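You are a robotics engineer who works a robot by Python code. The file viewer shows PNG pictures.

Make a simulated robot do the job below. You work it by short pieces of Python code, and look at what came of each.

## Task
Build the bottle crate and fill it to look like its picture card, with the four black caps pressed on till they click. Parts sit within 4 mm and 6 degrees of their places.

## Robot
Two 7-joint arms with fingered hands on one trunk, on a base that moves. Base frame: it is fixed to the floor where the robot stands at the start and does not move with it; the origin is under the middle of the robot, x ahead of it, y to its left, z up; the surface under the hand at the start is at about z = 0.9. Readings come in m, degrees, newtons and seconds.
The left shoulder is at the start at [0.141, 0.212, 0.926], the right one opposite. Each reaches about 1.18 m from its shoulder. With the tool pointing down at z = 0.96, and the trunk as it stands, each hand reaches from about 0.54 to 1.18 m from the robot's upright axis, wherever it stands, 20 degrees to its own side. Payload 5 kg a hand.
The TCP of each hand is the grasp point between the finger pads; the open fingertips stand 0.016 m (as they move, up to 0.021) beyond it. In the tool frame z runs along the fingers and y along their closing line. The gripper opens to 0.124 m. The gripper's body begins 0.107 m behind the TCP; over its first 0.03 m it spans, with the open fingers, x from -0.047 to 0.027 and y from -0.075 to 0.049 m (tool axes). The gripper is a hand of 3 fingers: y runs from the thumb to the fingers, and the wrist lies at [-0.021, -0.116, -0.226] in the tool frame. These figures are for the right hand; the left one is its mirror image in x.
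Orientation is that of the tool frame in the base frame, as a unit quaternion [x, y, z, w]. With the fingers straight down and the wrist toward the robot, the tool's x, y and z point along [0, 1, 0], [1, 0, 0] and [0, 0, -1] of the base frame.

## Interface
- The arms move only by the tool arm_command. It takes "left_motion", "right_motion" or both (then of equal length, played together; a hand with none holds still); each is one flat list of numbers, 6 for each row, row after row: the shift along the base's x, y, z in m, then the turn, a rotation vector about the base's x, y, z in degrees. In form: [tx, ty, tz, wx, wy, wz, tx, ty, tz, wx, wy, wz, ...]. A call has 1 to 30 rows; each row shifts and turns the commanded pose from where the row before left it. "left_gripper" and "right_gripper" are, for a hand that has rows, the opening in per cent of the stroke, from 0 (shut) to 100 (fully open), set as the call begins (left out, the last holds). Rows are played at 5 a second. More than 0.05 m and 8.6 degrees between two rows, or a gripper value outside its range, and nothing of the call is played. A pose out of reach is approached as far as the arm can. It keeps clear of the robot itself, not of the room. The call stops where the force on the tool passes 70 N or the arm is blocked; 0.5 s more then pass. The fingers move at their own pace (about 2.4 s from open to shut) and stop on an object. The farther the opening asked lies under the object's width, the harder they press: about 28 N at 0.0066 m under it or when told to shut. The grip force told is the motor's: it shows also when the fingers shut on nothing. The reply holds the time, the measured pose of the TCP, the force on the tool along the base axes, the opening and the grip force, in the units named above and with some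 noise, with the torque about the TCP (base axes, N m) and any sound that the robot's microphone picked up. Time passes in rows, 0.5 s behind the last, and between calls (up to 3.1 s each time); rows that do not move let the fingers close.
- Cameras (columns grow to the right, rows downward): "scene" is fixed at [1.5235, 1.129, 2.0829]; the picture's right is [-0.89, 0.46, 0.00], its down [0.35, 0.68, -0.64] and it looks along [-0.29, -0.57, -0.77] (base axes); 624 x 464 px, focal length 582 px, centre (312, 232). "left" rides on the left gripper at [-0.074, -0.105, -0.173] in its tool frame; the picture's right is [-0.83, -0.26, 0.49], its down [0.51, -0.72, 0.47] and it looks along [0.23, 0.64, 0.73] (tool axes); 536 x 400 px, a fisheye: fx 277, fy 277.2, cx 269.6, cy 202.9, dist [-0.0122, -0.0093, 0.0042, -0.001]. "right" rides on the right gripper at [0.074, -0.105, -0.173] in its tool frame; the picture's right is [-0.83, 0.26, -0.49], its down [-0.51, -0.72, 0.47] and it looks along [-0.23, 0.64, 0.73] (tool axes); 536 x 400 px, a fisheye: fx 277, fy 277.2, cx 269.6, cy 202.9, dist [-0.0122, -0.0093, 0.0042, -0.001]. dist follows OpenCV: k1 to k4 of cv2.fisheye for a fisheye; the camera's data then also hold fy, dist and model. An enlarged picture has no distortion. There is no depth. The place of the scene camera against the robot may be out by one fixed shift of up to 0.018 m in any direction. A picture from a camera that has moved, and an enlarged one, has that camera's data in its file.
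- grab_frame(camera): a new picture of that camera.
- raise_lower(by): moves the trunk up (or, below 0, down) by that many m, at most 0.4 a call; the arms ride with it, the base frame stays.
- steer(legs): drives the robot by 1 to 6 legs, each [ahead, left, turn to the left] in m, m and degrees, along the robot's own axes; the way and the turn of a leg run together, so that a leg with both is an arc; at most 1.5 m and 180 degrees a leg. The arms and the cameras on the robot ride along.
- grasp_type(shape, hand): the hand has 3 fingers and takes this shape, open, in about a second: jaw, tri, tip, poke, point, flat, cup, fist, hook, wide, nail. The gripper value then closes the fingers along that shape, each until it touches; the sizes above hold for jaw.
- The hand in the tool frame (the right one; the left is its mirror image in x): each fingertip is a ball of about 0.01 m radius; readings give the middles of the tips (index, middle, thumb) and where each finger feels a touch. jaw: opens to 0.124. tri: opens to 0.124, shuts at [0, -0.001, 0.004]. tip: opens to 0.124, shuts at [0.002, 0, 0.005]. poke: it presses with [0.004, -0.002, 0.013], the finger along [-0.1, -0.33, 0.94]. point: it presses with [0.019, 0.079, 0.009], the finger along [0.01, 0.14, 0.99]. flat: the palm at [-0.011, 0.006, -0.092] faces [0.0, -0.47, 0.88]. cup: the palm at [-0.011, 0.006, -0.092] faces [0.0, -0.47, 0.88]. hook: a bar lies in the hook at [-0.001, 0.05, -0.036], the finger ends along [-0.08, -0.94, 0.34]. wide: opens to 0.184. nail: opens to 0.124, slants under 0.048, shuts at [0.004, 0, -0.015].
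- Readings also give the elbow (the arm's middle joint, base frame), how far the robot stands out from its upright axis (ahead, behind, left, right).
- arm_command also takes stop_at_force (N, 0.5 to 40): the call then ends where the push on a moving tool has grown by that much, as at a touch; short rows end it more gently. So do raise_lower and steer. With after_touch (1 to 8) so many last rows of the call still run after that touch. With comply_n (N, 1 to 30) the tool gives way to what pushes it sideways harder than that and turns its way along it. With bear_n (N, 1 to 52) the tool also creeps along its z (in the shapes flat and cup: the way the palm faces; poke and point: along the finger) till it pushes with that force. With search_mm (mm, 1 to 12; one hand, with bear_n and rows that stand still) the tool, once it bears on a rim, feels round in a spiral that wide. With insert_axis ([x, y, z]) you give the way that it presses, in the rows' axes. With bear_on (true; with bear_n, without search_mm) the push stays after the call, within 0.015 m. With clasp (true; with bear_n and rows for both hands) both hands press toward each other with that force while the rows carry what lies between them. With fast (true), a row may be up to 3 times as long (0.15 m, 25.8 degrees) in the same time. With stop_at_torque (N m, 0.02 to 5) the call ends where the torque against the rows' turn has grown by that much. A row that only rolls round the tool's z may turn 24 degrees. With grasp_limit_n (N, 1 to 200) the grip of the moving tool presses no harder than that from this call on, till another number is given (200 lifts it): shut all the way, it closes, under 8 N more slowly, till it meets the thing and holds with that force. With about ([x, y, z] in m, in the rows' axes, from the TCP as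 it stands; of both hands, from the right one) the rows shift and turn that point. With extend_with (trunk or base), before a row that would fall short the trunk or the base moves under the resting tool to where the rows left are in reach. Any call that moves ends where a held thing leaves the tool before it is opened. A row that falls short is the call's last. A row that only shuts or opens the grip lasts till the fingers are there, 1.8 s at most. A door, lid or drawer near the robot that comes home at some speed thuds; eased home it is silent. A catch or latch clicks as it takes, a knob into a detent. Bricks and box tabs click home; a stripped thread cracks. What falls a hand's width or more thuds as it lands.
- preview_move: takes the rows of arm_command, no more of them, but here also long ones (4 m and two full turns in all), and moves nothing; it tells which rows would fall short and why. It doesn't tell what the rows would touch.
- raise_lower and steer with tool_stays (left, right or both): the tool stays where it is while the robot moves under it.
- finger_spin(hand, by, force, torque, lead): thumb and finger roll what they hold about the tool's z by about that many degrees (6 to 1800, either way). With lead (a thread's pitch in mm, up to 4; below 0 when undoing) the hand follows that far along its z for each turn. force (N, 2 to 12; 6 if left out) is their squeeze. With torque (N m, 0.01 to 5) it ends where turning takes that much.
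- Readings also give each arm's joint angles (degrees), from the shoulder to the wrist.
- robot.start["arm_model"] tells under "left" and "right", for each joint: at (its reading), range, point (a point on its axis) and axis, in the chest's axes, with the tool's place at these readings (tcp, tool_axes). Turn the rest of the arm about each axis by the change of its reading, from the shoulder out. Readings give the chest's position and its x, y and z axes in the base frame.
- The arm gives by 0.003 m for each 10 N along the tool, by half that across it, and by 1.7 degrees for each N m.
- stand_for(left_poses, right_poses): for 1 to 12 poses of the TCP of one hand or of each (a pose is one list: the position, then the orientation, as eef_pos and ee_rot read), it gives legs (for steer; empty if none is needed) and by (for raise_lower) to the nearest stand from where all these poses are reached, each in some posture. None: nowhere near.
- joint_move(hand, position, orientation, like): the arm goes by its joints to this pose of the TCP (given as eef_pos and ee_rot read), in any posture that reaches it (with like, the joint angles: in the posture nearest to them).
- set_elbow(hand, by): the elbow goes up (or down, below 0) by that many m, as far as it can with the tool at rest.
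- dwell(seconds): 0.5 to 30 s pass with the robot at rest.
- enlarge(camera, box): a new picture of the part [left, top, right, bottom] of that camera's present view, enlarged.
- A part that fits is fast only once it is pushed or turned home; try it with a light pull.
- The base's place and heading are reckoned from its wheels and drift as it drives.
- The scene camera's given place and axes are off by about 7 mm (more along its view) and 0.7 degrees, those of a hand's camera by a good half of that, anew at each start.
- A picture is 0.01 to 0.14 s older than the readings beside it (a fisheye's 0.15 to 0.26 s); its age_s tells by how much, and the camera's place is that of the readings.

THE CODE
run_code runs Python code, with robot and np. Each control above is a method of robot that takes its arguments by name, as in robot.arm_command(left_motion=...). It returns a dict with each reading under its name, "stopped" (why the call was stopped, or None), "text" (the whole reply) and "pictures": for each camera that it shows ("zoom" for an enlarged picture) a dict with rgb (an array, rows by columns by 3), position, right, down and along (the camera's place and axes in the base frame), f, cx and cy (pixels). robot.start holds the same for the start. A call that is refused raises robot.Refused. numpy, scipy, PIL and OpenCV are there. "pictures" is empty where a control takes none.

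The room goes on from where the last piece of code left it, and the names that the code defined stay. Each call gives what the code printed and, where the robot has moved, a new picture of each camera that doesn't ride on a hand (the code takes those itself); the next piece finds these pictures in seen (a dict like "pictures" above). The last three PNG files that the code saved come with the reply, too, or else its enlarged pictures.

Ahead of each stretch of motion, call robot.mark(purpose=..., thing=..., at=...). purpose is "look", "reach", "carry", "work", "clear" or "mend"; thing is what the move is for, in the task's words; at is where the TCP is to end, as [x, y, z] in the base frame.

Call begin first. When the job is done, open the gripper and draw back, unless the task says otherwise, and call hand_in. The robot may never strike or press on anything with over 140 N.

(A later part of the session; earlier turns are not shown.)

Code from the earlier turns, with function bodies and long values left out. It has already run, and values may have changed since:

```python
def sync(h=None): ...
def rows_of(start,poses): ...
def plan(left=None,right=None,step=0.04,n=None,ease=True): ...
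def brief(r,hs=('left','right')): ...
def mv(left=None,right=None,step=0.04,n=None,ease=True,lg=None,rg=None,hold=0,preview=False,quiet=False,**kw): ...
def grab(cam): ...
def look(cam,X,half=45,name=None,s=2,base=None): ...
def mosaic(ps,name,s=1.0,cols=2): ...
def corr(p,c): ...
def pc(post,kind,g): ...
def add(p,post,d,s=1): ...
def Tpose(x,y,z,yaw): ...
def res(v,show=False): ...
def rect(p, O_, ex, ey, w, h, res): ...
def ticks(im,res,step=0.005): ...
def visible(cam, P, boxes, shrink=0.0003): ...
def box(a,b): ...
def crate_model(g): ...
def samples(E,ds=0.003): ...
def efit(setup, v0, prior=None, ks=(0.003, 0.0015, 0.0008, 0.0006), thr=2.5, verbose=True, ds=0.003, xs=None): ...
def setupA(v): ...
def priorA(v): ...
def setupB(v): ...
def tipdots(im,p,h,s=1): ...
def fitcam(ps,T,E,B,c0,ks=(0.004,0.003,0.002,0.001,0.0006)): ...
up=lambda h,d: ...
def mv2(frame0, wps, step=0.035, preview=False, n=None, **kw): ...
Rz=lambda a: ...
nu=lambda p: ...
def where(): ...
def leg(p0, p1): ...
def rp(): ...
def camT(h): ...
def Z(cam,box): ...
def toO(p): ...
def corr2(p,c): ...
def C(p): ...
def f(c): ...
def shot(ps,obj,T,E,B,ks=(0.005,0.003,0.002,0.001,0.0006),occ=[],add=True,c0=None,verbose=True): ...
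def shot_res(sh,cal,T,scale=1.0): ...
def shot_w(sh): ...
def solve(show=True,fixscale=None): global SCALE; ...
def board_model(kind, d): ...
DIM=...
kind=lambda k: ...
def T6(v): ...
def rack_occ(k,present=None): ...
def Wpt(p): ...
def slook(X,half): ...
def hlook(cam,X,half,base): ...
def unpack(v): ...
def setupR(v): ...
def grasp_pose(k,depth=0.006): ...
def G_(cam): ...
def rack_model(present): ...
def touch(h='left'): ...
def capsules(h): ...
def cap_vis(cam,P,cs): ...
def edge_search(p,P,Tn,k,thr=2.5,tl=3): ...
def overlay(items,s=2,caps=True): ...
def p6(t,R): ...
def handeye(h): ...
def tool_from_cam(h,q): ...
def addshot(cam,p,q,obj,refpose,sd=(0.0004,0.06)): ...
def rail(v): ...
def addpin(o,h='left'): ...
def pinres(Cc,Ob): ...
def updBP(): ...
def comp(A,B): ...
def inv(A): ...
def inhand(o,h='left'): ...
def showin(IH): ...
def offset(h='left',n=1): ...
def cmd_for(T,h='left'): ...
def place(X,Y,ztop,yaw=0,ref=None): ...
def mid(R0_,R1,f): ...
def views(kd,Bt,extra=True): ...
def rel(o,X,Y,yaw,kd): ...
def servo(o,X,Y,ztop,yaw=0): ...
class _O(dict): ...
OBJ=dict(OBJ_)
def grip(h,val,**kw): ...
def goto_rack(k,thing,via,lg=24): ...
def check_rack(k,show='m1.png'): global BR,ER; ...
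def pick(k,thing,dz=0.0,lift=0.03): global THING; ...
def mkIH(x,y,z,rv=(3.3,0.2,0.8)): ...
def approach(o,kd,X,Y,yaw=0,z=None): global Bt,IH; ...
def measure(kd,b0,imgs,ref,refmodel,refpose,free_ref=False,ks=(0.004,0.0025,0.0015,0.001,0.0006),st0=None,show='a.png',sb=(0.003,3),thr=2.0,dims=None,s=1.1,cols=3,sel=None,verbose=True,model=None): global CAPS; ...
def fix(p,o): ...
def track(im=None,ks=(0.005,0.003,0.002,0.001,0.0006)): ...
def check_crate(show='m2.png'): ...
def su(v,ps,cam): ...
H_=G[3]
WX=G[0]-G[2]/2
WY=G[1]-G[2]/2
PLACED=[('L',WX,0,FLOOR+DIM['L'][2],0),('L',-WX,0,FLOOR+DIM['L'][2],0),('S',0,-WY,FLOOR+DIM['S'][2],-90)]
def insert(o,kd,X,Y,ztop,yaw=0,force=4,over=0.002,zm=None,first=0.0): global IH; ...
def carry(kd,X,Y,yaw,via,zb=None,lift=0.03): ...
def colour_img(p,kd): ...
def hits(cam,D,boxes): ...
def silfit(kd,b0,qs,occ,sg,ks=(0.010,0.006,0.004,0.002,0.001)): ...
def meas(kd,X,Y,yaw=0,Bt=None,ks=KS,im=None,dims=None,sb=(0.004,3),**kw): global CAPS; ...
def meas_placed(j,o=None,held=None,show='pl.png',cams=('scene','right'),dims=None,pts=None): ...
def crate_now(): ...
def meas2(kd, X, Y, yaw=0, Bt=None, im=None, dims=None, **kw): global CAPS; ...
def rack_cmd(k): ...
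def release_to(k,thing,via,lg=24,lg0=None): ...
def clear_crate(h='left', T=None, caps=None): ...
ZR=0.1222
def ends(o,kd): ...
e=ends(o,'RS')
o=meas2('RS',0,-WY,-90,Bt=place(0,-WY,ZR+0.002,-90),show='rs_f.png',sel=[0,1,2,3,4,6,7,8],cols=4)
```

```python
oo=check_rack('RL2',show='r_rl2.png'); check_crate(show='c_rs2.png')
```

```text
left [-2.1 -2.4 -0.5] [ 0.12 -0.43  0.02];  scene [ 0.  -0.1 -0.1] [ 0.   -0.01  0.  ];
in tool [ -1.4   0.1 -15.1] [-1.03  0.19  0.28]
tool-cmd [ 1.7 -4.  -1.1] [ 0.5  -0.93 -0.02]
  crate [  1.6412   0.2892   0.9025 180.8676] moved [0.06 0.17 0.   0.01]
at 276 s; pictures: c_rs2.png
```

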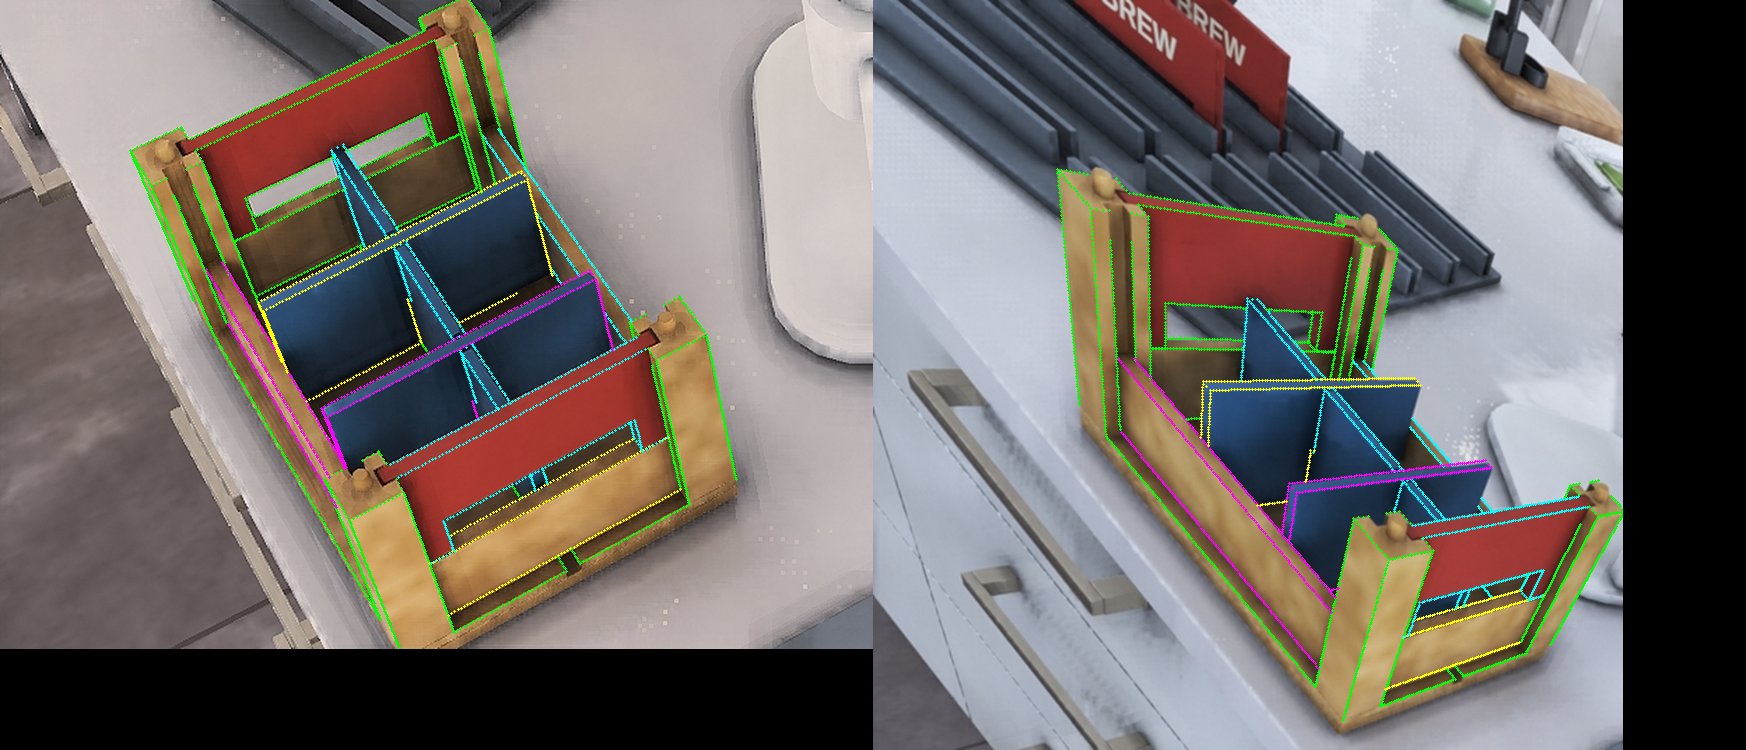

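```python
r=pick('RL2','long red board')
IH=mkIH(-0.0005,-0.0005,-0.0145,(1.8,0.0,-1.0))
r=carry('RL',WX,0,0,lambda P0,Pt:[(P0+[0.005,0.005,0.10],0.05),((1.54,0.0,1.11),0.6),((1.575,0.18,1.115),1.0)])
```

```text
t=278.0 stopped=None
 left p=[1.4505, -0.2071, 0.9594] F=[-0.9, -0.3, -1.3] T=[-0.07, 0.01, 0.0] w=0.0058 g=26.1 q=[97.4, 61.2, -79.9, 90.6, 53.4, -62.7, 55.0] elb=[1.9684, -0.3726, 1.2177]
  * left_mean force: [-0.36, -0.12, 0.29]
  * left_touch: [[-0.0083, 0.0031, 0.0044], [0.0168, 0.003, 0.0057], [-0.0001, -0.0047, 0.0027]]
  * right_mean force: [0.12, -0.07, 0.07]
  * left joints allow a turn about the tool's z of: [150.0, -150.0]
t=279.7 stopped=None
 left p=[1.4514, -0.2036, 0.991] F=[-0.1, -0.1, -0.4] T=[0.0, -0.04, -0.03] w=0.0033 g=25.9 q=[99.5, 61.6, -79.7, 91.5, 54.8, -64.8, 54.2] elb=[1.9704, -0.3753, 1.2301]
  * left_touch: [[-0.0079, 0.0041, 0.0053], [0.0151, 0.0023, 0.0056], [-0.0005, -0.0044, 0.0041]]
  * left joints allow a turn about the tool's z of: [150.0, -150.0]
t=284.0 stopped=None
 left p=[1.5694, 0.2875, 1.0891] F=[-0.8, -0.9, -0.4] T=[0.02, -0.01, 0.01] w=0.0025 g=26.0 q=[108.5, 28.0, -81.8, 111.3, 50.4, -91.0, 79.9] elb=[1.7809, -0.163, 1.2569]
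  * left_touch: [[-0.0107, 0.0026, 0.0052], [0.0161, 0.0035, 0.0044], [0.0002, -0.0054, 0.0029]]
  * left joints allow a turn about the tool's z of: [230.0, -100.0]
at 284 s; pictures: scene
```

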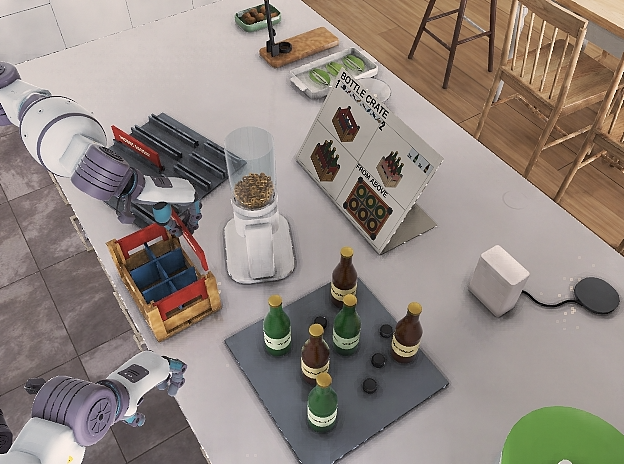

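```python
o=meas2('RL',WX,0,0,show='rl_a.png',sel=[0,1,2,3,4,6,7,8],cols=4)
```

```text
crate moved [-0.07 -0.1   0.   -0.  ]
  silhouette pts [52, 21, 68, 52, 48, 79]
  left [-0.5 -0.2  0.2] [ 0.05 -0.11 -0.  ];  scene [-0.1 -0.1 -0.1] [ 0. -0.  0.];  right [ 0.2 -0.1 -0.2] [-0.01  0.03 -0.02];
  board [   1.5707    0.2887    1.104  -179.0588   -1.5361   -0.5605] sd [0.04 0.04 0.05] [0.01 0.03 0.02] []
  fine - silhouette [ 0.01  0.24 -0.24  0.09  0.25  0.09]
rel: bottom ends (mm)  [array([  2.59,  -1.28, 132.72]), array([  2.8 ,  -1.27, 134.61])] rot [-0.56 -1.54  0.07]
in tool [ -1.3  -1.5 -15.6] [-0.36 -0.59 -0.88]
tool-cmd [-0.9 -0.8 -0.2] [ 0.06 -0.82  0.09]  reading-cmd [-0.3 -0.7  0.5] [ 0.2  -0.3   0.03]
at 284 s; pictures: none, as the robot has not moved
```

View /workdir/runs/start0/rl_a.png

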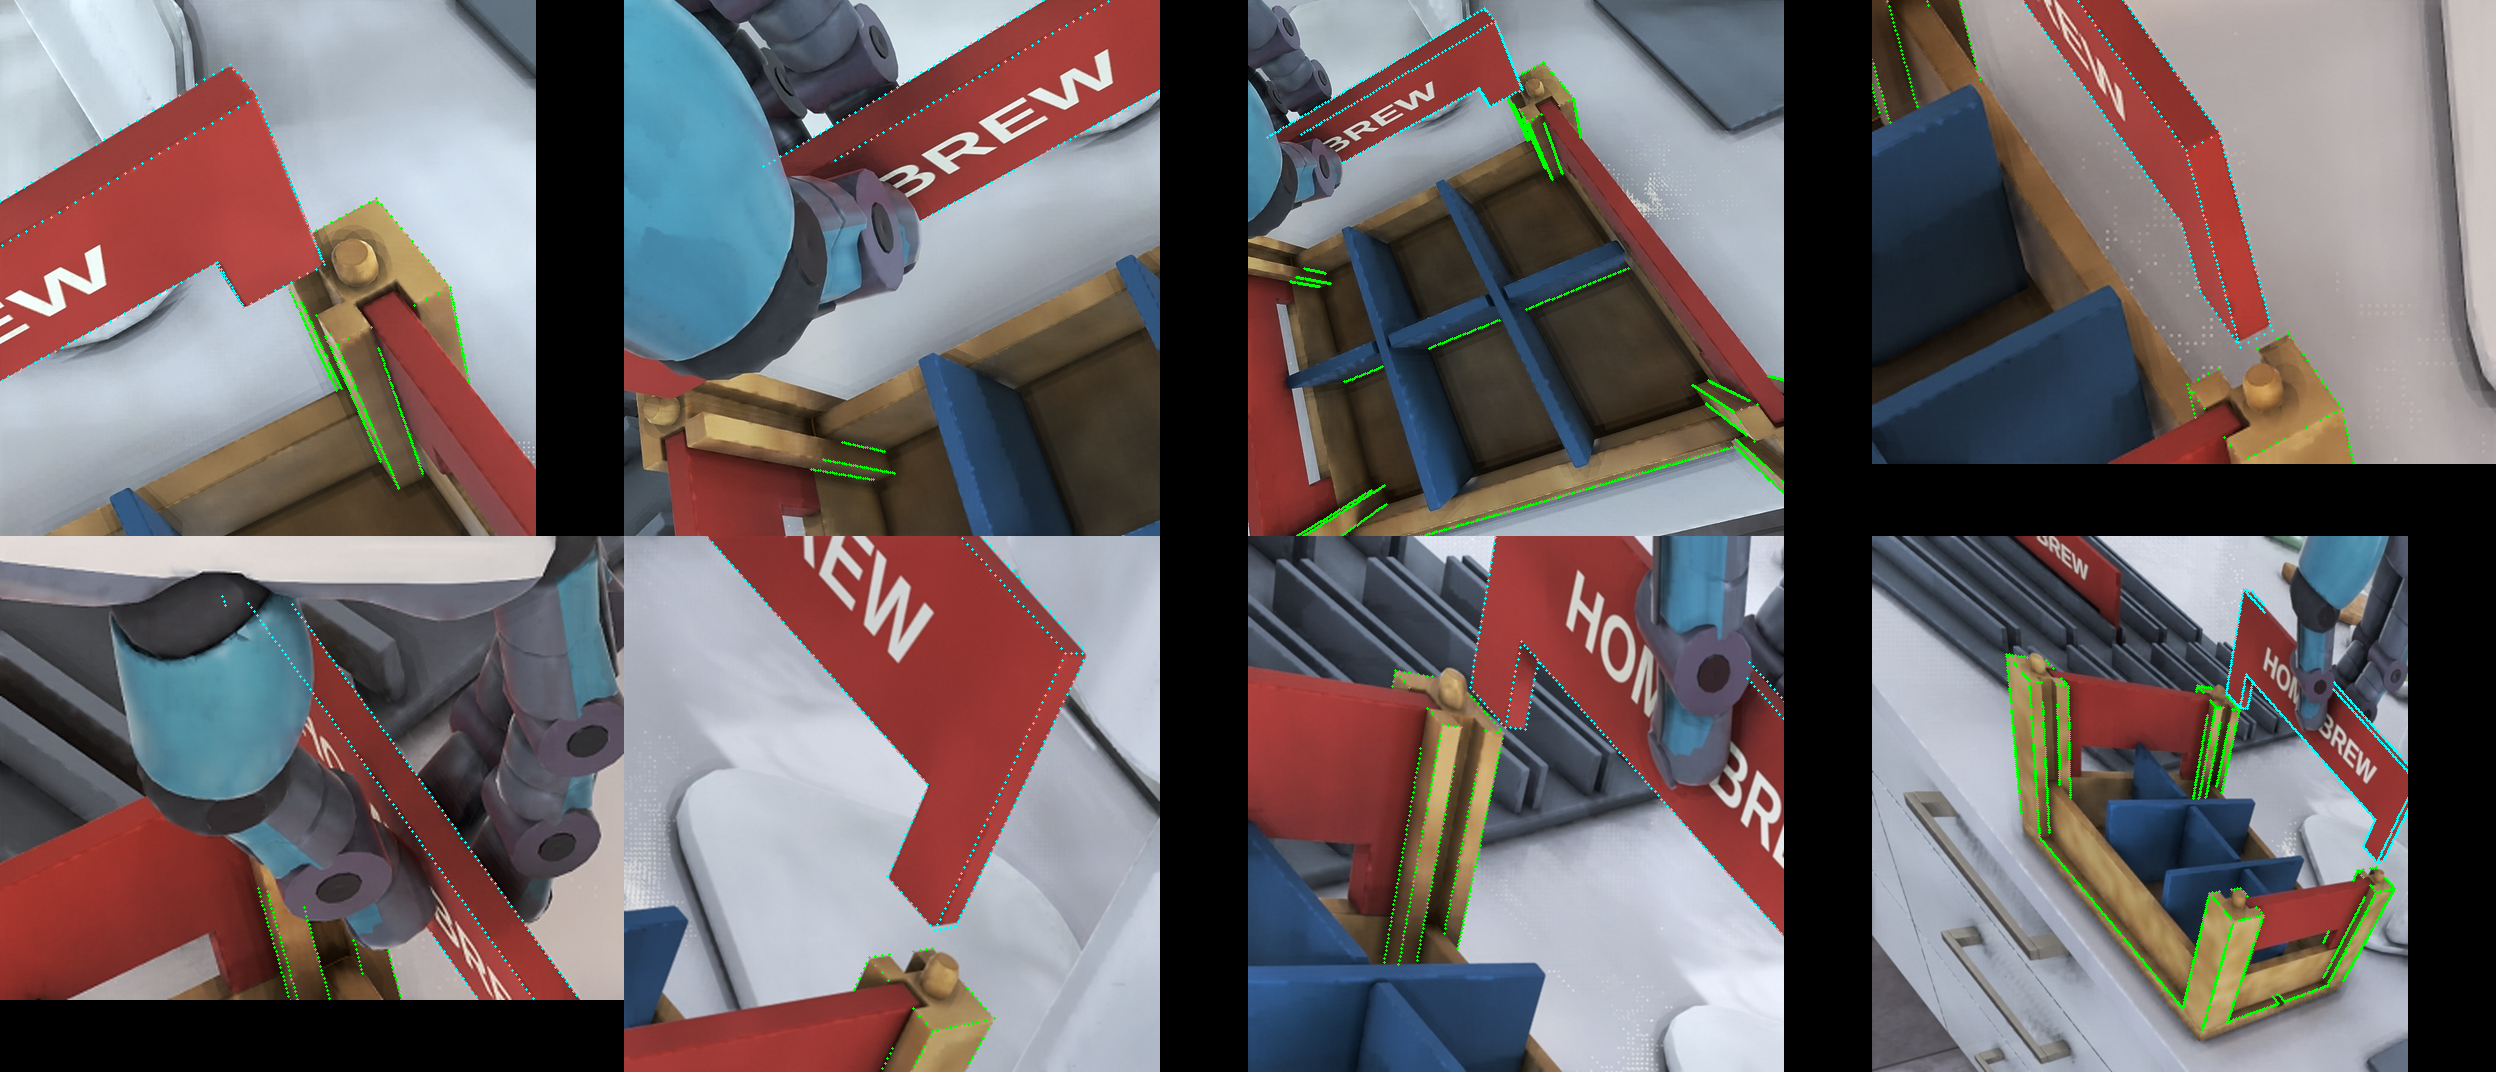

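```python
import json,glob
fs=sorted(glob.glob('pics/*.json'))
j=json.load(open(fs[0])); print(fs[0],j)
pw=Rz(5.8).apply(np.array([1.4504,-0.2074,0.955])-[0.163,0.176,0]); print(pw)
c=[]
for f in fs[:260]:
    j=json.load(open(f))
    if 'position' not in j: continue
    P=np.array(j['position']); d=pw-P; d/=np.linalg.norm(d)
    if P[0]<1.2 and P[2]<1.9: c.append((f,P.round(2),round(float(d@np.array(j['along'])),2),j.get('f')))
for x in c: print(x)
```

```text
pics/000_left.json {'position': [0.4373, 0.4166, 1.3482], 'right': [-0.2621, -0.8296, -0.493], 'down': [-0.7209, 0.508, -0.4715], 'along': [0.6416, 0.2319, -0.7311], 'f': 277.0, 'cx': 269.6, 'cy': 202.9, 'fy': 277.2, 'dist': [-0.0122, -0.0093, 0.0042, -0.001], 'model': 'fisheye', 'age_s': 0.176}
[ 1.3196 -0.2513  0.955 ]
('pics/000_left.json', array([0.44, 0.42, 1.35]), 0.59, 277.0)
('pics/000_right.json', array([0.73, 0.02, 1.36]), 0.96, 277.0)
('pics/008_left.json', array([0.44, 0.42, 1.35]), 0.59, 277.0)
('pics/009_right.json', array([0.73, 0.02, 1.36]), 0.96, 277.0)
('pics/011_zoom.json', array([0.44, 0.42, 1.35]), 0.59, 227.7)
('pics/012_zoom.json', array([0.73, 0.02, 1.36]), 0.96, 267.9)
('pics/013_zoom.json', array([0.73, 0.02, 1.36]), 0.96, 926.2)
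('pics/037_zoom.json', array([0.73, 0.02, 1.36]), 0.96, 264.2)
('pics/039_zoom.json', array([0.73, 0.02, 1.36]), 0.96, 279.0)
('pics/040_zoom.json', array([0.44, 0.42, 1.35]), 0.59, 576.3)
('pics/044_zoom.json', array([0.44, 0.42, 1.43]), 0.63, 227.7)
('pics/045_zoom.json', array([0.73, 0.02, 1.43]), 0.98, 267.9)
('pics/047_left.json', array([0.44, 0.41, 1.43]), 0.63, 277.0)
('pics/048_right.json', array([0.72, 0.02, 1.43]), 0.98, 277.0)
('pics/050_left.json', array([0.44, 0.41, 1.43]), 0.63, 277.0)
('pics/051_left.json', array([0.44, 0.41, 1.43]), 0.63, 277.0)
('pics/052_left.json', array([0.44, 0.41, 1.43]), 0.63, 277.0)
('pics/053_left.json', array([0.44, 0.41, 1.43]), 0.63, 277.0)
('pics/054_zoom.json', array([0.44, 0.41, 1.43]), 0.63, 227.7)
('pics/057_left.json', array([0.61, 0.15, 1.3 ]), 0.63, 277.0)
('pics/058_right.json', array([0.48, 0.07, 1.29]), 0.89, 277.0)
('pics/060_left.json', array([0.61, 0.15, 1.3 ]), 0.63, 277.0)
('pics/061_right.json', array([0.48, 0.07, 1.29]), 0.89, 277.0)
('pics/062_zoom.json', array([0.48, 0.07, 1.29]), 0.89, 952.2)
('pics/063_zoom.json', array([0.48, 0.07, 1.29]), 0.89, 1599.6)
('pics/064_zoom.json', array([0.48, 0.07, 1.29]), 0.89, 1200.1)
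('pics/065_zoom.json', array([0.48, 0.07, 1.29]), 0.89, 1823.7)
('pics/066_zoom.json', array([0.61, 0.15, 1.3 ]), 0.63, 1615.8)
('pics/067_zoom.json', array([0.61, 0.15, 1.3 ]), 0.63, 926.9)
('pics/068_zoom.json', array([0.48, 0.07, 1.29]), 0.89, 400.3)
('pics/069_zoom.json', array([0.61, 0.15, 1.3 ]), 0.63, 224.5)
('pics/072_left.json', array([0.61, 0.15, 1.17]), 0.56, 277.0)
('pics/073_right.json', array([0.48, 0.08, 1.17]), 0.83, 277.0)
('pics/074_zoom.json', array([0.61, 0.15, 1.17]), 0.56, 957.0)
('pics/075_zoom.json', array([0.48, 0.08, 1.17]), 0.83, 959.5)
('pics/076_zoom.json', array([0.48, 0.08, 1.17]), 0.83, 531.2)
('pics/077_zoom.json', array([0.48, 0.08, 1.17]), 0.83, 707.3)
('pics/078_zoom.json', array([0.61, 0.15, 1.17]), 0.56, 466.4)
('pics/079_zoom.json', array([0.48, 0.08, 1.17]), 0.83, 304.8)
('pics/080_zoom.json', array([0.61, 0.15, 1.17]), 0.56, 172.0)
('pics/082_left.json', array([0.61, 0.15, 1.17]), 0.56, 277.0)
('pics/083_right.json', array([0.48, 0.08, 1.17]), 0.83, 277.0)
('pics/086_left.json', array([0.61, 0.15, 1.2 ]), 0.57, 277.0)
('pics/087_right.json', array([0.48, 0.08, 1.19]), 0.84, 277.0)
('pics/092_left.json', array([0.56, 0.06, 1.3 ]), 0.76, 277.0)
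('pics/093_right.json', array([0.42, 0.  , 1.3 ]), 0.9, 277.0)
('pics/094_zoom.json', array([0.56, 0.06, 1.3 ]), 0.76, 219.1)
('pics/095_zoom.json', array([0.42, 0.  , 1.3 ]), 0.9, 340.1)
('pics/098_right.json', array([0.42, 0.  , 1.3 ]), 0.9, 277.0)
('pics/099_zoom.json', array([0.42, 0.  , 1.3 ]), 0.9, 559.6)
('pics/101_left.json', array([0.56, 0.06, 1.3 ]), 0.76, 277.0)
('pics/102_zoom.json', array([0.56, 0.06, 1.3 ]), 0.76, 1995.9)
('pics/103_right.json', array([0.42, 0.  , 1.3 ]), 0.9, 277.0)
('pics/104_zoom.json', array([0.42, 0.  , 1.3 ]), 0.9, 1704.3)
('pics/105_right.json', array([0.42, 0.  , 1.3 ]), 0.9, 277.0)
('pics/106_zoom.json', array([0.42, 0.  , 1.3 ]), 0.9, 1999.5)
('pics/110_left.json', array([ 0.61, -0.98,  1.3 ]), 0.83, 277.0)
('pics/111_right.json', array([ 0.48, -1.04,  1.3 ]), 0.55, 277.0)
('pics/113_left.json', array([ 0.61, -0.98,  1.3 ]), 0.83, 277.0)
('pics/114_right.json', array([ 0.48, -1.04,  1.3 ]), 0.55, 277.0)
('pics/115_zoom.json', array([ 0.61, -0.98,  1.3 ]), 0.83, 830.0)
('pics/116_zoom.json', array([ 0.48, -1.04,  1.3 ]), 0.55, 902.3)
('pics/118_left.json', array([ 0.51, -1.24,  1.31]), 0.52, 277.0)
('pics/119_right.json', array([ 0.57, -1.37,  1.3 ]), 0.82, 277.0)
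('pics/121_zoom.json', array([ 0.57, -1.37,  1.3 ]), 0.82, 275.1)
('pics/122_zoom.json', array([ 0.57, -1.37,  1.3 ]), 0.82, 448.8)
('pics/123_zoom.json', array([ 0.51, -1.24,  1.31]), 0.52, 248.1)
at 284 s; pictures: none, as the robot has not moved
```

View /workdir/runs/start0/pics/013_zoom.png

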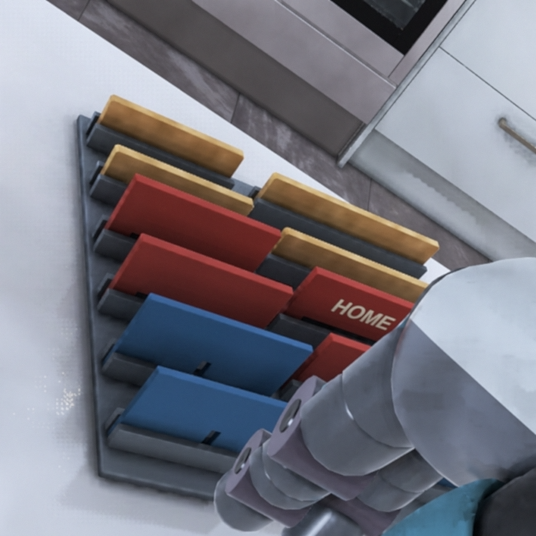

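```python
r=approach(o,'RL',WX,0,0,z=H_+0.0025)
```

```text
t=285.0 stopped=None
 left p=[1.5711, 0.2866, 1.0794] F=[0.8, -0.4, -0.4] T=[0.0, 0.04, 0.05] w=0.0025 g=26.1 q=[108.1, 27.8, -82.0, 110.6, 51.4, -91.1, 78.9] elb=[1.7801, -0.1654, 1.2533]
  * left_touch: [[-0.0094, 0.0036, 0.0055], [0.0165, 0.0032, 0.0045], [0.0003, -0.0048, 0.0022]]
  * left joints allow a turn about the tool's z of: [230.0, -120.0]
at 285 s; pictures: scene
```

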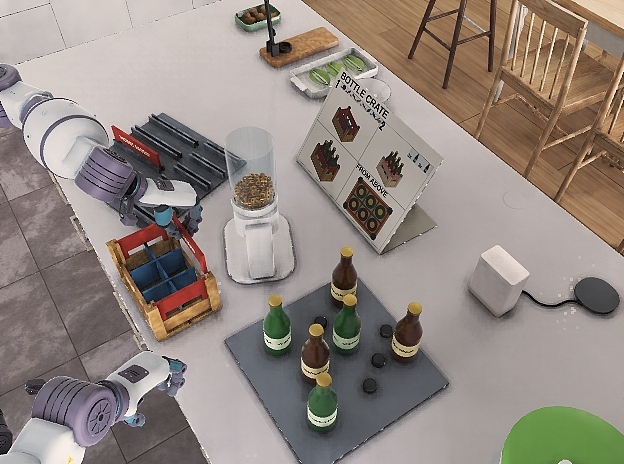

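```python
o=meas2('RL',WX,0,0,show='rl_b.png',sel=[0,1,2,3,4,6,7,8],cols=4)
e=ends(o,'RL')
if np.abs(e[:,:2]).max()<0.0016 and e[:,2].min()>H_+0.0005: Bt=insert(o,'RL',WX,0,ZR,0,over=0.003)
```

```text
crate moved [-0.   -0.02  0.    0.  ]
  silhouette pts [51, 18, 67, 51, 52, 86]
  left [-0.  -0.1  0. ] [ 0.02 -0.01  0.  ];  scene [ 0.1 -0.   0.4] [ 0.   -0.01 -0.01];  right [ 0.   0.7 -0.6] [-0.1  -0.    0.01];
  board [   1.572     0.2879    1.0956 -178.7489   -0.0508    0.7216] sd [0.04 0.04 0.06] [0.02 0.03 0.03] []
  fine - silhouette [-0.18 -0.33 -0.59  0.04  0.1   0.12]
rel: bottom ends (mm)  [array([ -0.97,   0.98, 126.48]), array([  0.31,   1.  , 124.06])] rot [ 0.72 -0.05  0.38]
in tool [ -1.6  -1.1 -14.7] [-0.29  0.05 -1.6 ]
tool-cmd [-0.  -1.3  0.7] [-0.02 -0.72 -0.23]  reading-cmd [ 0.1 -0.8 -0.9] [ 0.   -0.46 -0.21]
t=289.3 stopped=stopped in row 18 (left hand): the force on the tool changed by as much as was asked; the commanded pose now lies on the row's line, as far along as the tool got
 left p=[1.5701, 0.2877, 1.0089] F=[-1.3, 0.4, -0.3] T=[0.02, 0.02, 0.02] w=0.0034 g=25.8 q=[103.9, 28.3, -85.4, 110.7, 45.8, -87.0, 81.1] elb=[1.7876, -0.1645, 1.2158]
  * left_touch: [[-0.0093, 0.0028, 0.0048], [0.0124, 0.0024, 0.0034], [0.0001, -0.0052, 0.0022]]
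  * left joints allow a turn about the tool's z of: [230.0, -100.0]
  * stopped in row 18 (left hand): the force on the tool changed by as much as was asked; the commanded pose now lies on the row's line, as far along as the tool got
short of the target by mm 0.6180296995380611
at 289 s; pictures: scene
```

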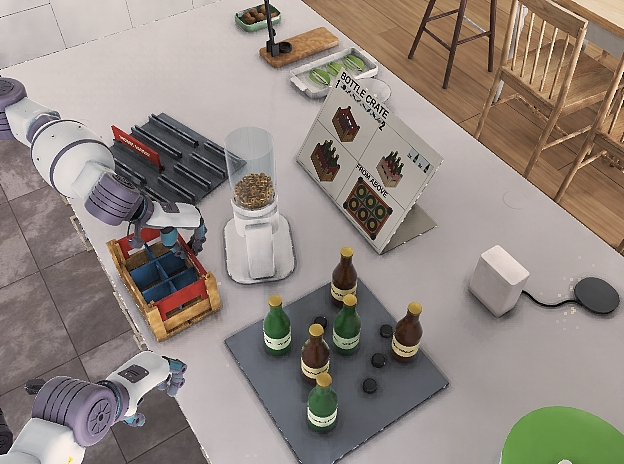

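```python
o=meas2('RL',WX,0,0,Bt=place(WX,0,ZR,0),show='rl_c.png',sel=[0,1,2,3,4,6,7,8],cols=4)
e=ends(o,'RL')
if e[:,2].max()<0.0555:
    OBJ['crate1']=o['ref']; PLACED.append(('RL',WX,0,ZR,0))
    r=release_to('RL1','long red board',lambda P0:[(P0+[0,0,0.03],0),(P0+[0,-0.02,0.062],0.05),((1.56,0.10,1.08),0.4),((1.53,-0.10,1.06),0.95)],lg=18)
```

```text
crate moved [0.19 0.02 0.   0.02]
  silhouette pts [11, 20, 27, 8, 19, 21]
  left [ 0.   0.4 -0. ] [-0.29 -0.49  0.07];  scene [-0.  -0.1  0. ] [ 0. -0. -0.];  right [ 0.1 -0.1  0. ] [ 0.    0.01 -0.01];
  board [   1.5713    0.2784    1.0191 -179.0644   -8.4121   -0.0035] sd [0.04 0.17 0.08] [0.03 0.06 0.07] []
  fine - silhouette [-0.58  2.33 -1.9   0.17 -0.33  1.23]
rel: bottom ends (mm)  [array([10.54,  9.65, 49.49]), array([10.7 ,  9.65, 49.5 ])] rot [ 0.   -8.41  0.05]
in tool [  8.2   1.6 -10.2] [-8.99 -0.04 -0.9 ]
tool-cmd [ 2.3 -1.2 -1. ] [-0.18 -1.    0.54]  reading-cmd [-0.5 -0.1 -1. ] [ 0.01 -0.34  0.33]
t=290.7 stopped=None
 left p=[1.5702, 0.2877, 1.0089] F=[-0.4, 0.0, -0.7] T=[-0.01, 0.0, 0.02] w=0.0235 g=0.1 q=[103.9, 28.3, -85.4, 110.7, 45.8, -87.1, 81.1] elb=[1.789, -0.1637, 1.2148]
  * left_mean force: [-0.58, 0.35, 0.63]
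  * right_mean force: [0.12, 0.25, 0.01]
  * left joints allow a turn about the tool's z of: [230.0, -100.0]
t=294.6 stopped=None
 left p=[1.5135, -0.1843, 0.9762] F=[-0.4, 0.4, -0.1] T=[-0.01, 0.0, 0.0] w=0.0236 g=0.1 q=[97.8, 67.0, -81.0, 103.0, 51.8, -65.9, 61.0] elb=[2.0114, -0.3975, 1.2312]
  * left joints allow a turn about the tool's z of: [210.0, -130.0]
t=295.5 stopped=None
 left p=[1.5141, -0.1854, 0.9591] F=[0.0, 0.9, 0.4] T=[0.01, 0.0, 0.01] w=0.0236 g=0.0 q=[96.5, 66.8, -81.2, 102.6, 50.7, -64.9, 61.6] elb=[2.0108, -0.394, 1.2289]
  * left joints allow a turn about the tool's z of: [210.0, -130.0]
at 296 s; pictures: scene
```

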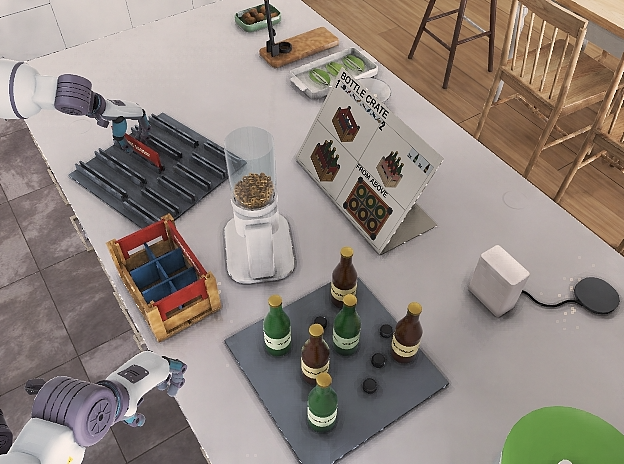

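```python
oo=check_rack('RL1',show='r_rl1.png'); check_crate(show='c_rl1.png')
```

```text
left [0.9 0.2 3.3] [ 0.   -0.04  0.03];  scene [-0.   0.1  0. ] [ 0. -0. -0.];
in tool [ -0.2   0.8 -11.4] [-0.65  0.15 -0.05]
tool-cmd [ 1.8 -2.7  2.6] [ 0.35 -0.57 -0.35]
  crate [  1.6414   0.2892   0.9025 180.8864] moved [ 0.1   0.07  0.   -0.  ]
at 296 s; pictures: c_rl1.png
```

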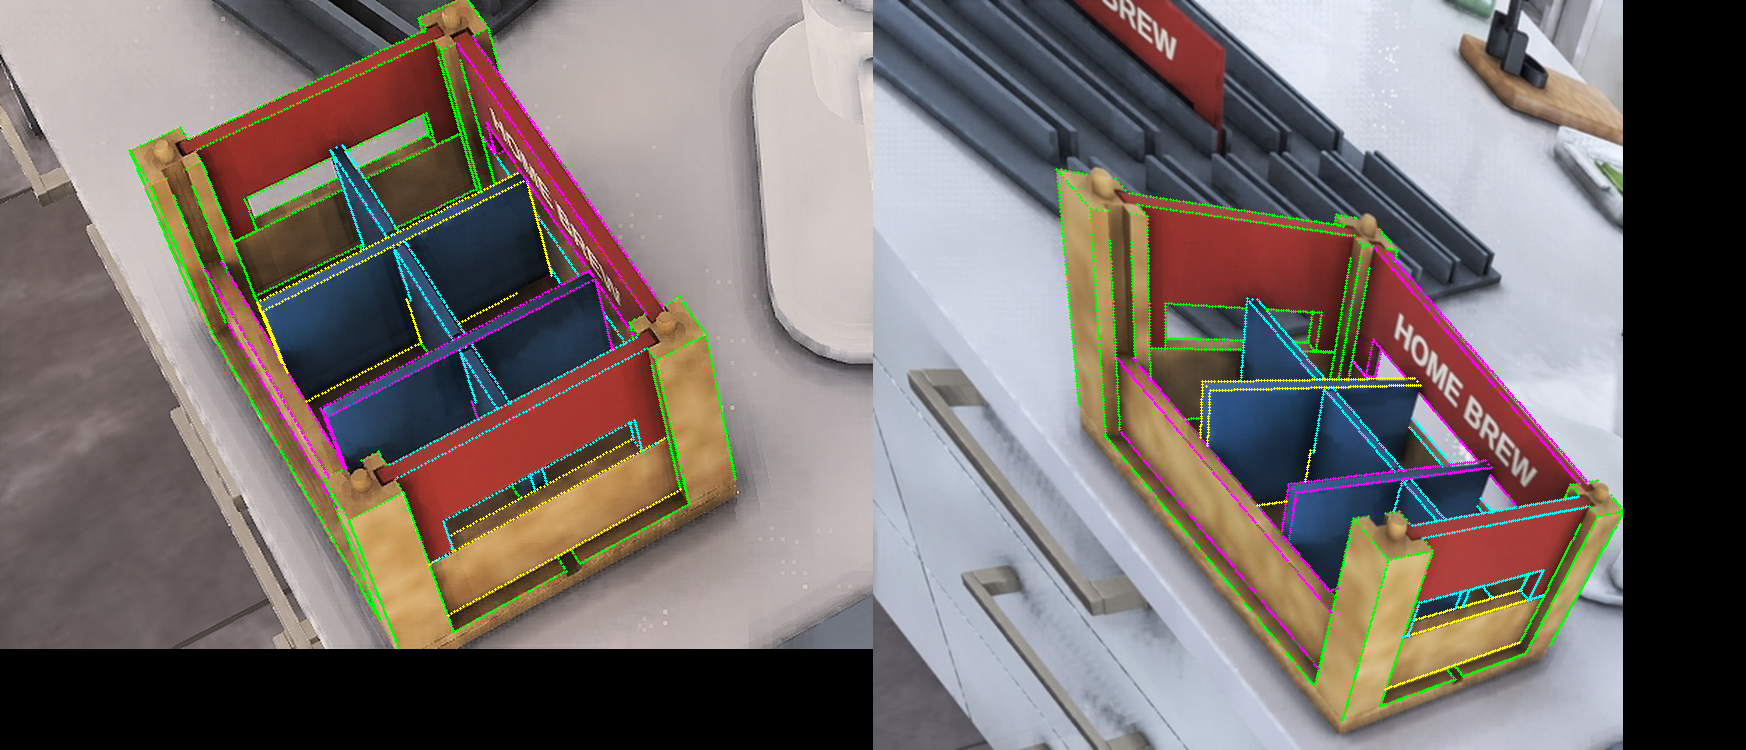

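```python
r=pick('RL1','long red board')
IH=mkIH(-0.0005,-0.0005,-0.014,(0.8,0.0,-1.0))
r=carry('RL',-WX,0,0,lambda P0,Pt:[(P0+[0.01,0.01,0.08],0.05),((1.64,0.0,1.11),0.6),((1.705,0.18,1.115),1.0)])
```

```text
t=297.3 stopped=None
 left p=[1.5138, -0.1856, 0.9592] F=[-1.4, -0.6, 0.0] T=[0.02, 0.04, -0.06] w=0.0049 g=25.8 q=[96.4, 66.9, -81.1, 102.7, 50.5, -64.9, 62.0] elb=[2.01, -0.3955, 1.2251]
  * left_mean force: [-0.72, -0.22, 0.13]
  * left_touch: [[-0.0066, 0.0033, 0.0055], [0.0159, 0.0029, 0.0051], [0.0001, -0.0056, 0.0017]]
  * right_mean force: [-0.14, -0.23, 0.01]
  * left joints allow a turn about the tool's z of: [210.0, -130.0]
t=298.9 stopped=None
 left p=[1.5151, -0.1841, 0.9897] F=[-0.1, -1.6, -0.1] T=[0.0, -0.01, -0.02] w=0.0048 g=26.1 q=[98.0, 67.2, -79.5, 103.5, 52.4, -67.6, 60.7] elb=[2.0106, -0.3963, 1.235]
  * left_touch: [[-0.0069, 0.0026, 0.0043], [0.0145, 0.0041, 0.0042], [0.0, -0.0044, 0.0018]]
  * left joints allow a turn about the tool's z of: [210.0, -130.0]
t=303.0 stopped=None
 left p=[1.7107, 0.2881, 1.09] F=[0.3, 0.7, 0.3] T=[0.02, -0.01, -0.02] w=0.0043 g=25.8 q=[108.7, 28.7, -81.8, 129.5, 53.3, -101.8, 93.6] elb=[1.787, -0.1692, 1.257]
  * left_touch: [[-0.0082, 0.0028, 0.0036], [0.016, 0.0031, 0.0056], [-0.001, -0.0053, 0.0031]]
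  * left joints allow a turn about the tool's z of: [260.0, -80.0]
at 303 s; pictures: scene
```

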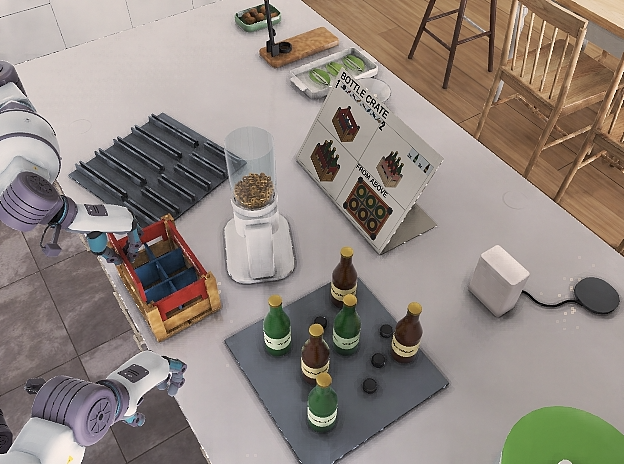

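```python
o=meas2('RL',-WX,0,0,show='rl_d.png',sel=[0,1,2,3,4,6,7,8],cols=4)
```

```text
crate moved [-0.06 -0.08  0.   -0.01]
  silhouette pts [51, 30, 82, 44, 38, 77]
  left [-0.1 -0.  -0.1] [ 0.01 -0.01  0.01];  scene [-0.1 -0.2 -0.2] [ 0. -0.  0.];  right [0.1 0.1 0.1] [-0.01 -0.01 -0.02];
  board [   1.7114    0.2896    1.1051 -180.312     1.4042   -0.2514] sd [0.03 0.05 0.06] [0.01 0.02 0.03] []
  fine - silhouette [ 0.03  0.17 -0.17  0.05  0.15  0.21]
rel: bottom ends (mm)  [array([ -0.12,   0.32, 134.36]), array([ -4.11,   0.36, 135.21])] rot [-0.24  1.41 -1.19]
in tool [ -0.4  -1.  -15.2] [ 1.65 -0.44  0.12]
tool-cmd [ 1.1 -1.1  0.8] [-0.08 -0.76 -0.18]  reading-cmd [ 1.4 -2.2  0.9] [ 0.11 -0.35 -0.07]
at 303 s; pictures: none, as the robot has not moved
```

View /workdir/runs/start0/rl_d.png

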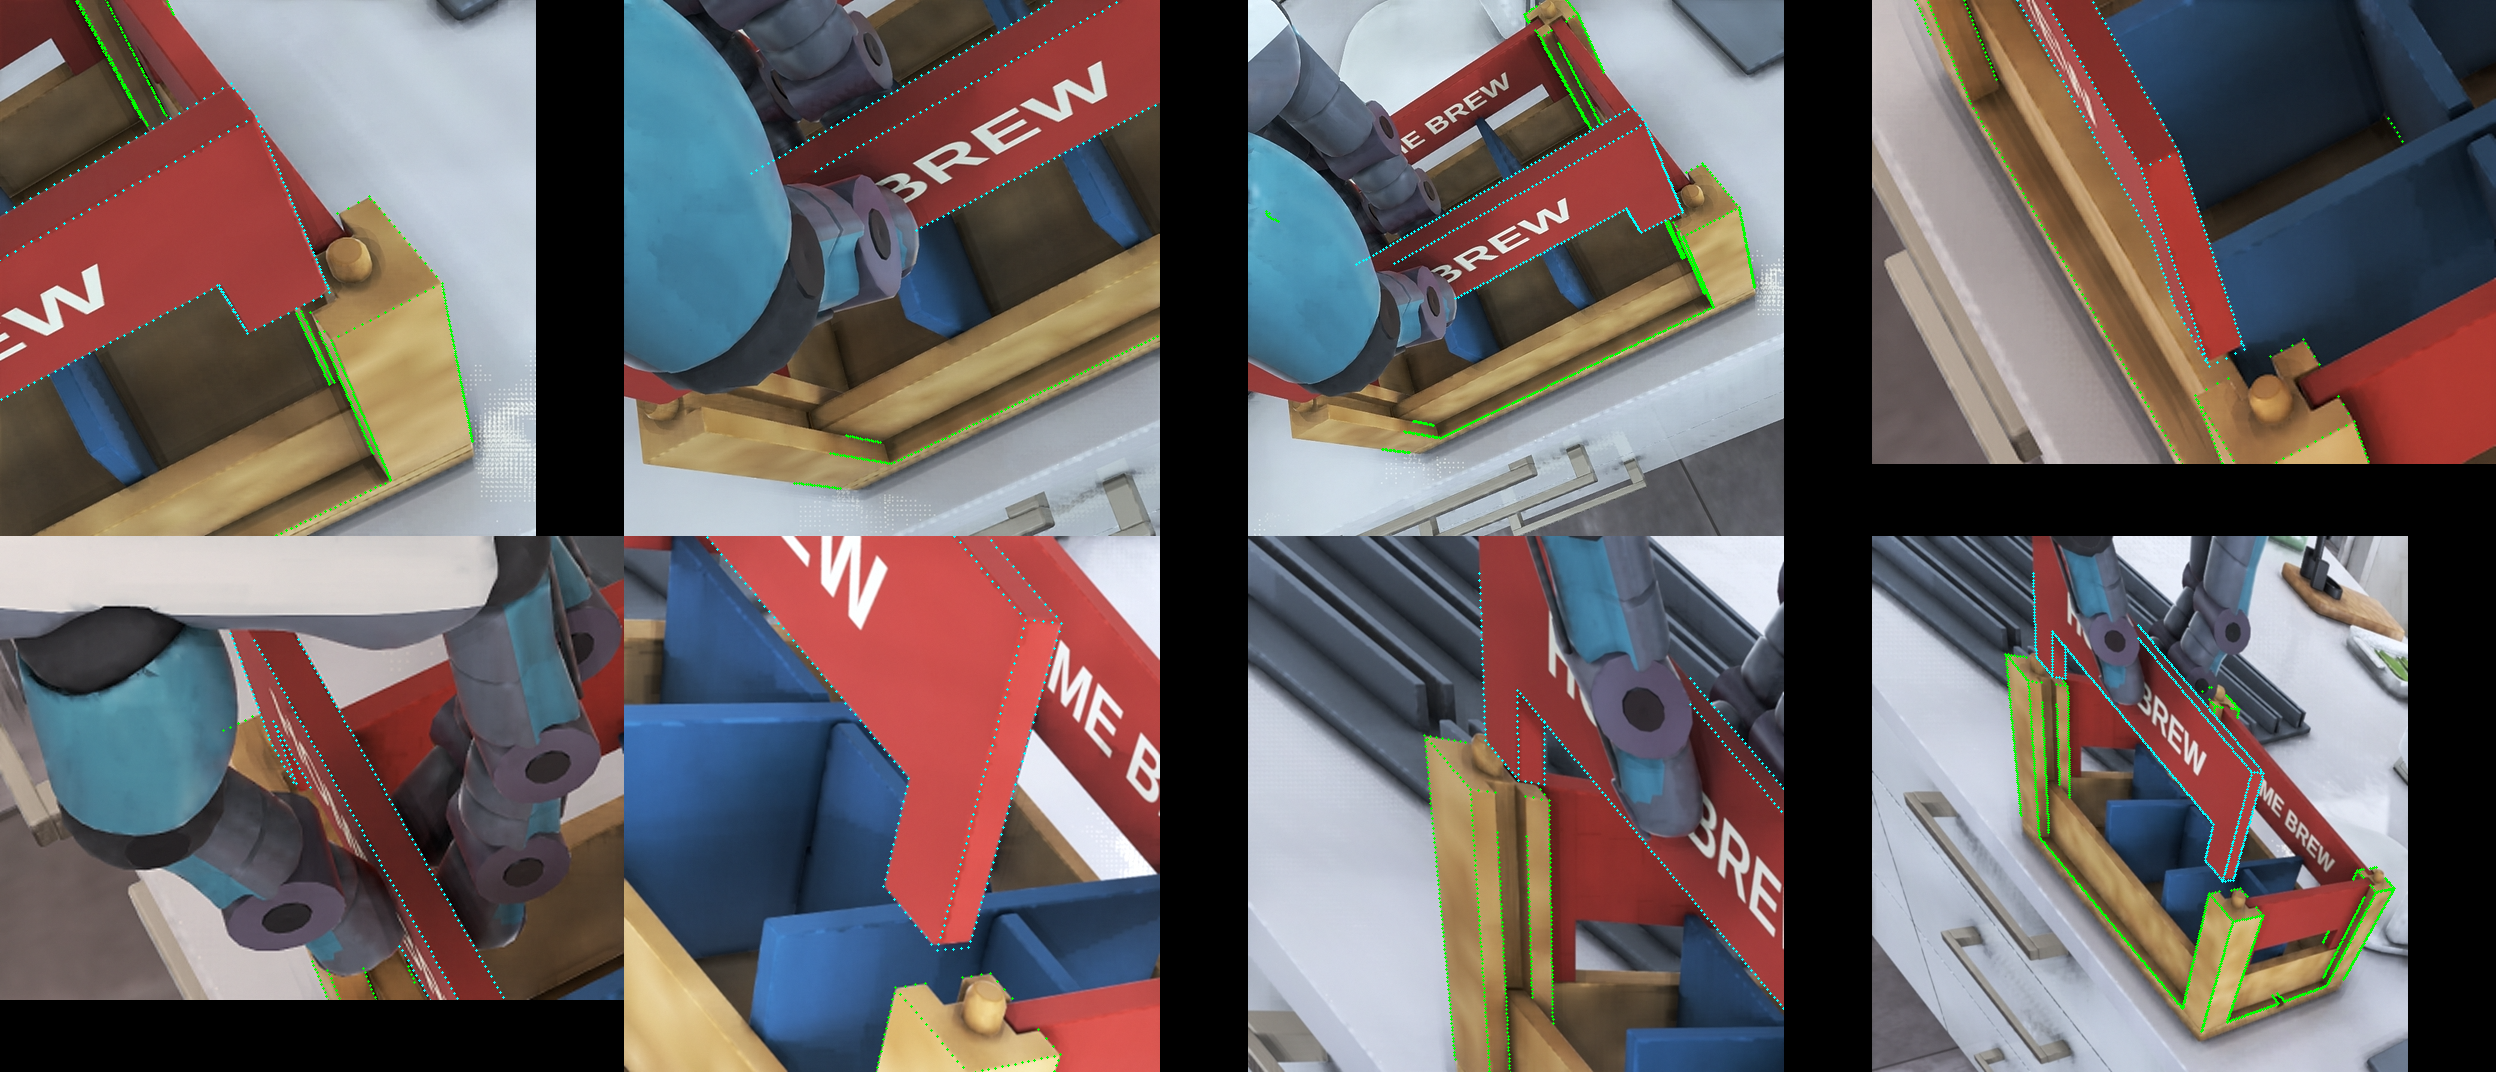

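```python
r=approach(o,'RL',-WX,0,0,z=H_+0.003)
```

```text
t=303.9 stopped=None
 left p=[1.7086, 0.2901, 1.0803] F=[-0.7, -0.4, -0.6] T=[0.03, -0.01, 0.03] w=0.0043 g=26.6 q=[108.0, 28.4, -82.9, 129.8, 50.8, -102.3, 94.9] elb=[1.7852, -0.1662, 1.2529]
  * left_touch: [[-0.0091, 0.003, 0.0044], [0.0159, 0.0034, 0.0049], [-0.0014, -0.0052, 0.0031]]
  * left joints allow a turn about the tool's z of: [260.0, -70.0]
at 304 s; pictures: scene
```

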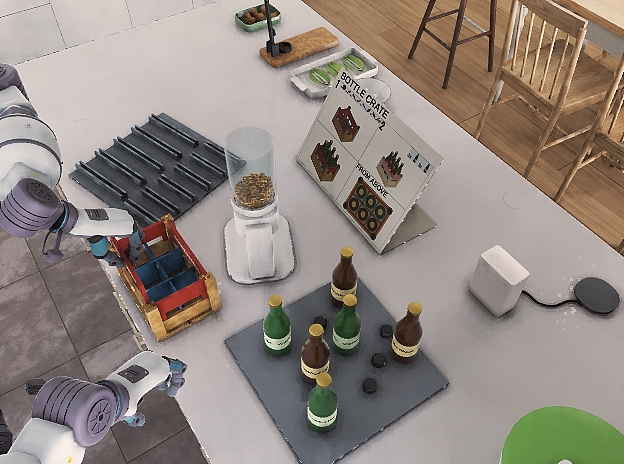

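```python
o=meas2('RL',-WX,0,0,show='rl_e.png',sel=[0,1,2,3,4,6,7,8],cols=4)
e=ends(o,'RL')
if np.abs(e[:,:2]).max()<0.0016 and e[:,2].min()>H_+0.0005: Bt=insert(o,'RL',-WX,0,ZR,0,over=0.003)
```

```text
crate moved [0.01 0.01 0.   0.  ]
  silhouette pts [49, 25, 66, 41, 32, 71]
  left [ 0.5 -0.2  0. ] [ 0.04  0.1  -0.01];  scene [-0.1 -0.3 -0.2] [ 0.   -0.01 -0.01];  right [ 0.1  0.2 -0. ] [-0.02  0.01 -0.  ];
  board [   1.7103    0.2904    1.0977 -179.4477   -0.0652   -0.2834] sd [0.03 0.05 0.06] [0.01 0.03 0.03] []
  fine - silhouette [-0.04  0.   -0.39  0.08  0.14  0.16]
rel: bottom ends (mm)  [array([  1.27,  -0.53, 126.88]), array([  0.16,  -0.53, 127.84])] rot [-0.28 -0.06 -0.33]
in tool [ -0.4  -0.8 -14.9] [ 1.73 -0.39  0.11]
tool-cmd [ 0.6 -0.8  2.7] [ 0.25 -0.6  -0.51]  reading-cmd [ 0.2 -0.6  0.1] [ 0.21 -0.46 -0.53]
t=308.3 stopped=stopped in row 19 (left hand): the force on the tool changed by as much as was asked; the commanded pose now lies on the row's line, as far along as the tool got
 left p=[1.71, 0.2891, 1.0091] F=[-1.4, 0.2, 0.9] T=[-0.02, -0.01, -0.02] w=0.0035 g=25.8 q=[103.4, 28.5, -88.6, 129.5, 42.8, -99.7, 96.8] elb=[1.7923, -0.1681, 1.2134]
  * left_touch: [[-0.0071, 0.0027, 0.0037], [0.0154, 0.0036, 0.005], [-0.0004, -0.0048, 0.0026]]
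  * left joints allow a turn about the tool's z of: [260.0, -70.0]
  * stopped in row 19 (left hand): the force on the tool changed by as much as was asked; the commanded pose now lies on the row's line, as far along as the tool got
short of the target by mm 2.9847247581352736
at 308 s; pictures: scene
```

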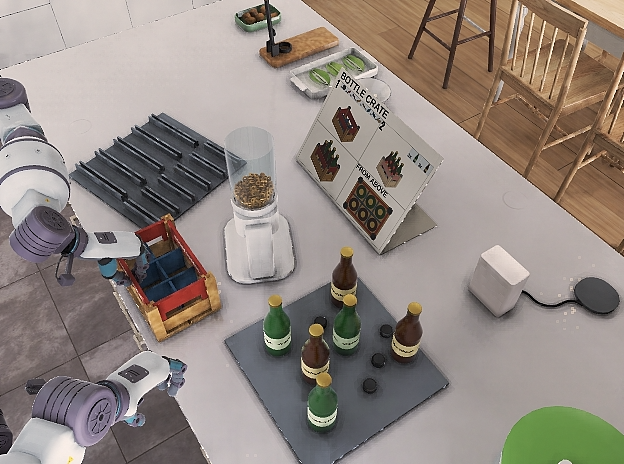

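```python
PLACED.append(('RL',-WX,0,ZR,0)); check_crate(show='c_rl2.png')
ims=[Z('scene',[215,235,460,440]),Z('scene',[355,315,405,352]),Z('scene',[352,345,412,400]),Z('scene',[295,300,350,342])]
mosaic(ims,'mat1.png',1.4,2)
Rb_=G_('right'); Lb_=G_('left'); mosaic([Rb_,Lb_],'hands1.png',1.6,2)
```

```text
crate [  1.6415   0.2891   0.9025 180.8827] moved [ 0.11 -0.05  0.    0.  ]
at 308 s; pictures: c_rl2.png, mat1.png, hands1.png
```

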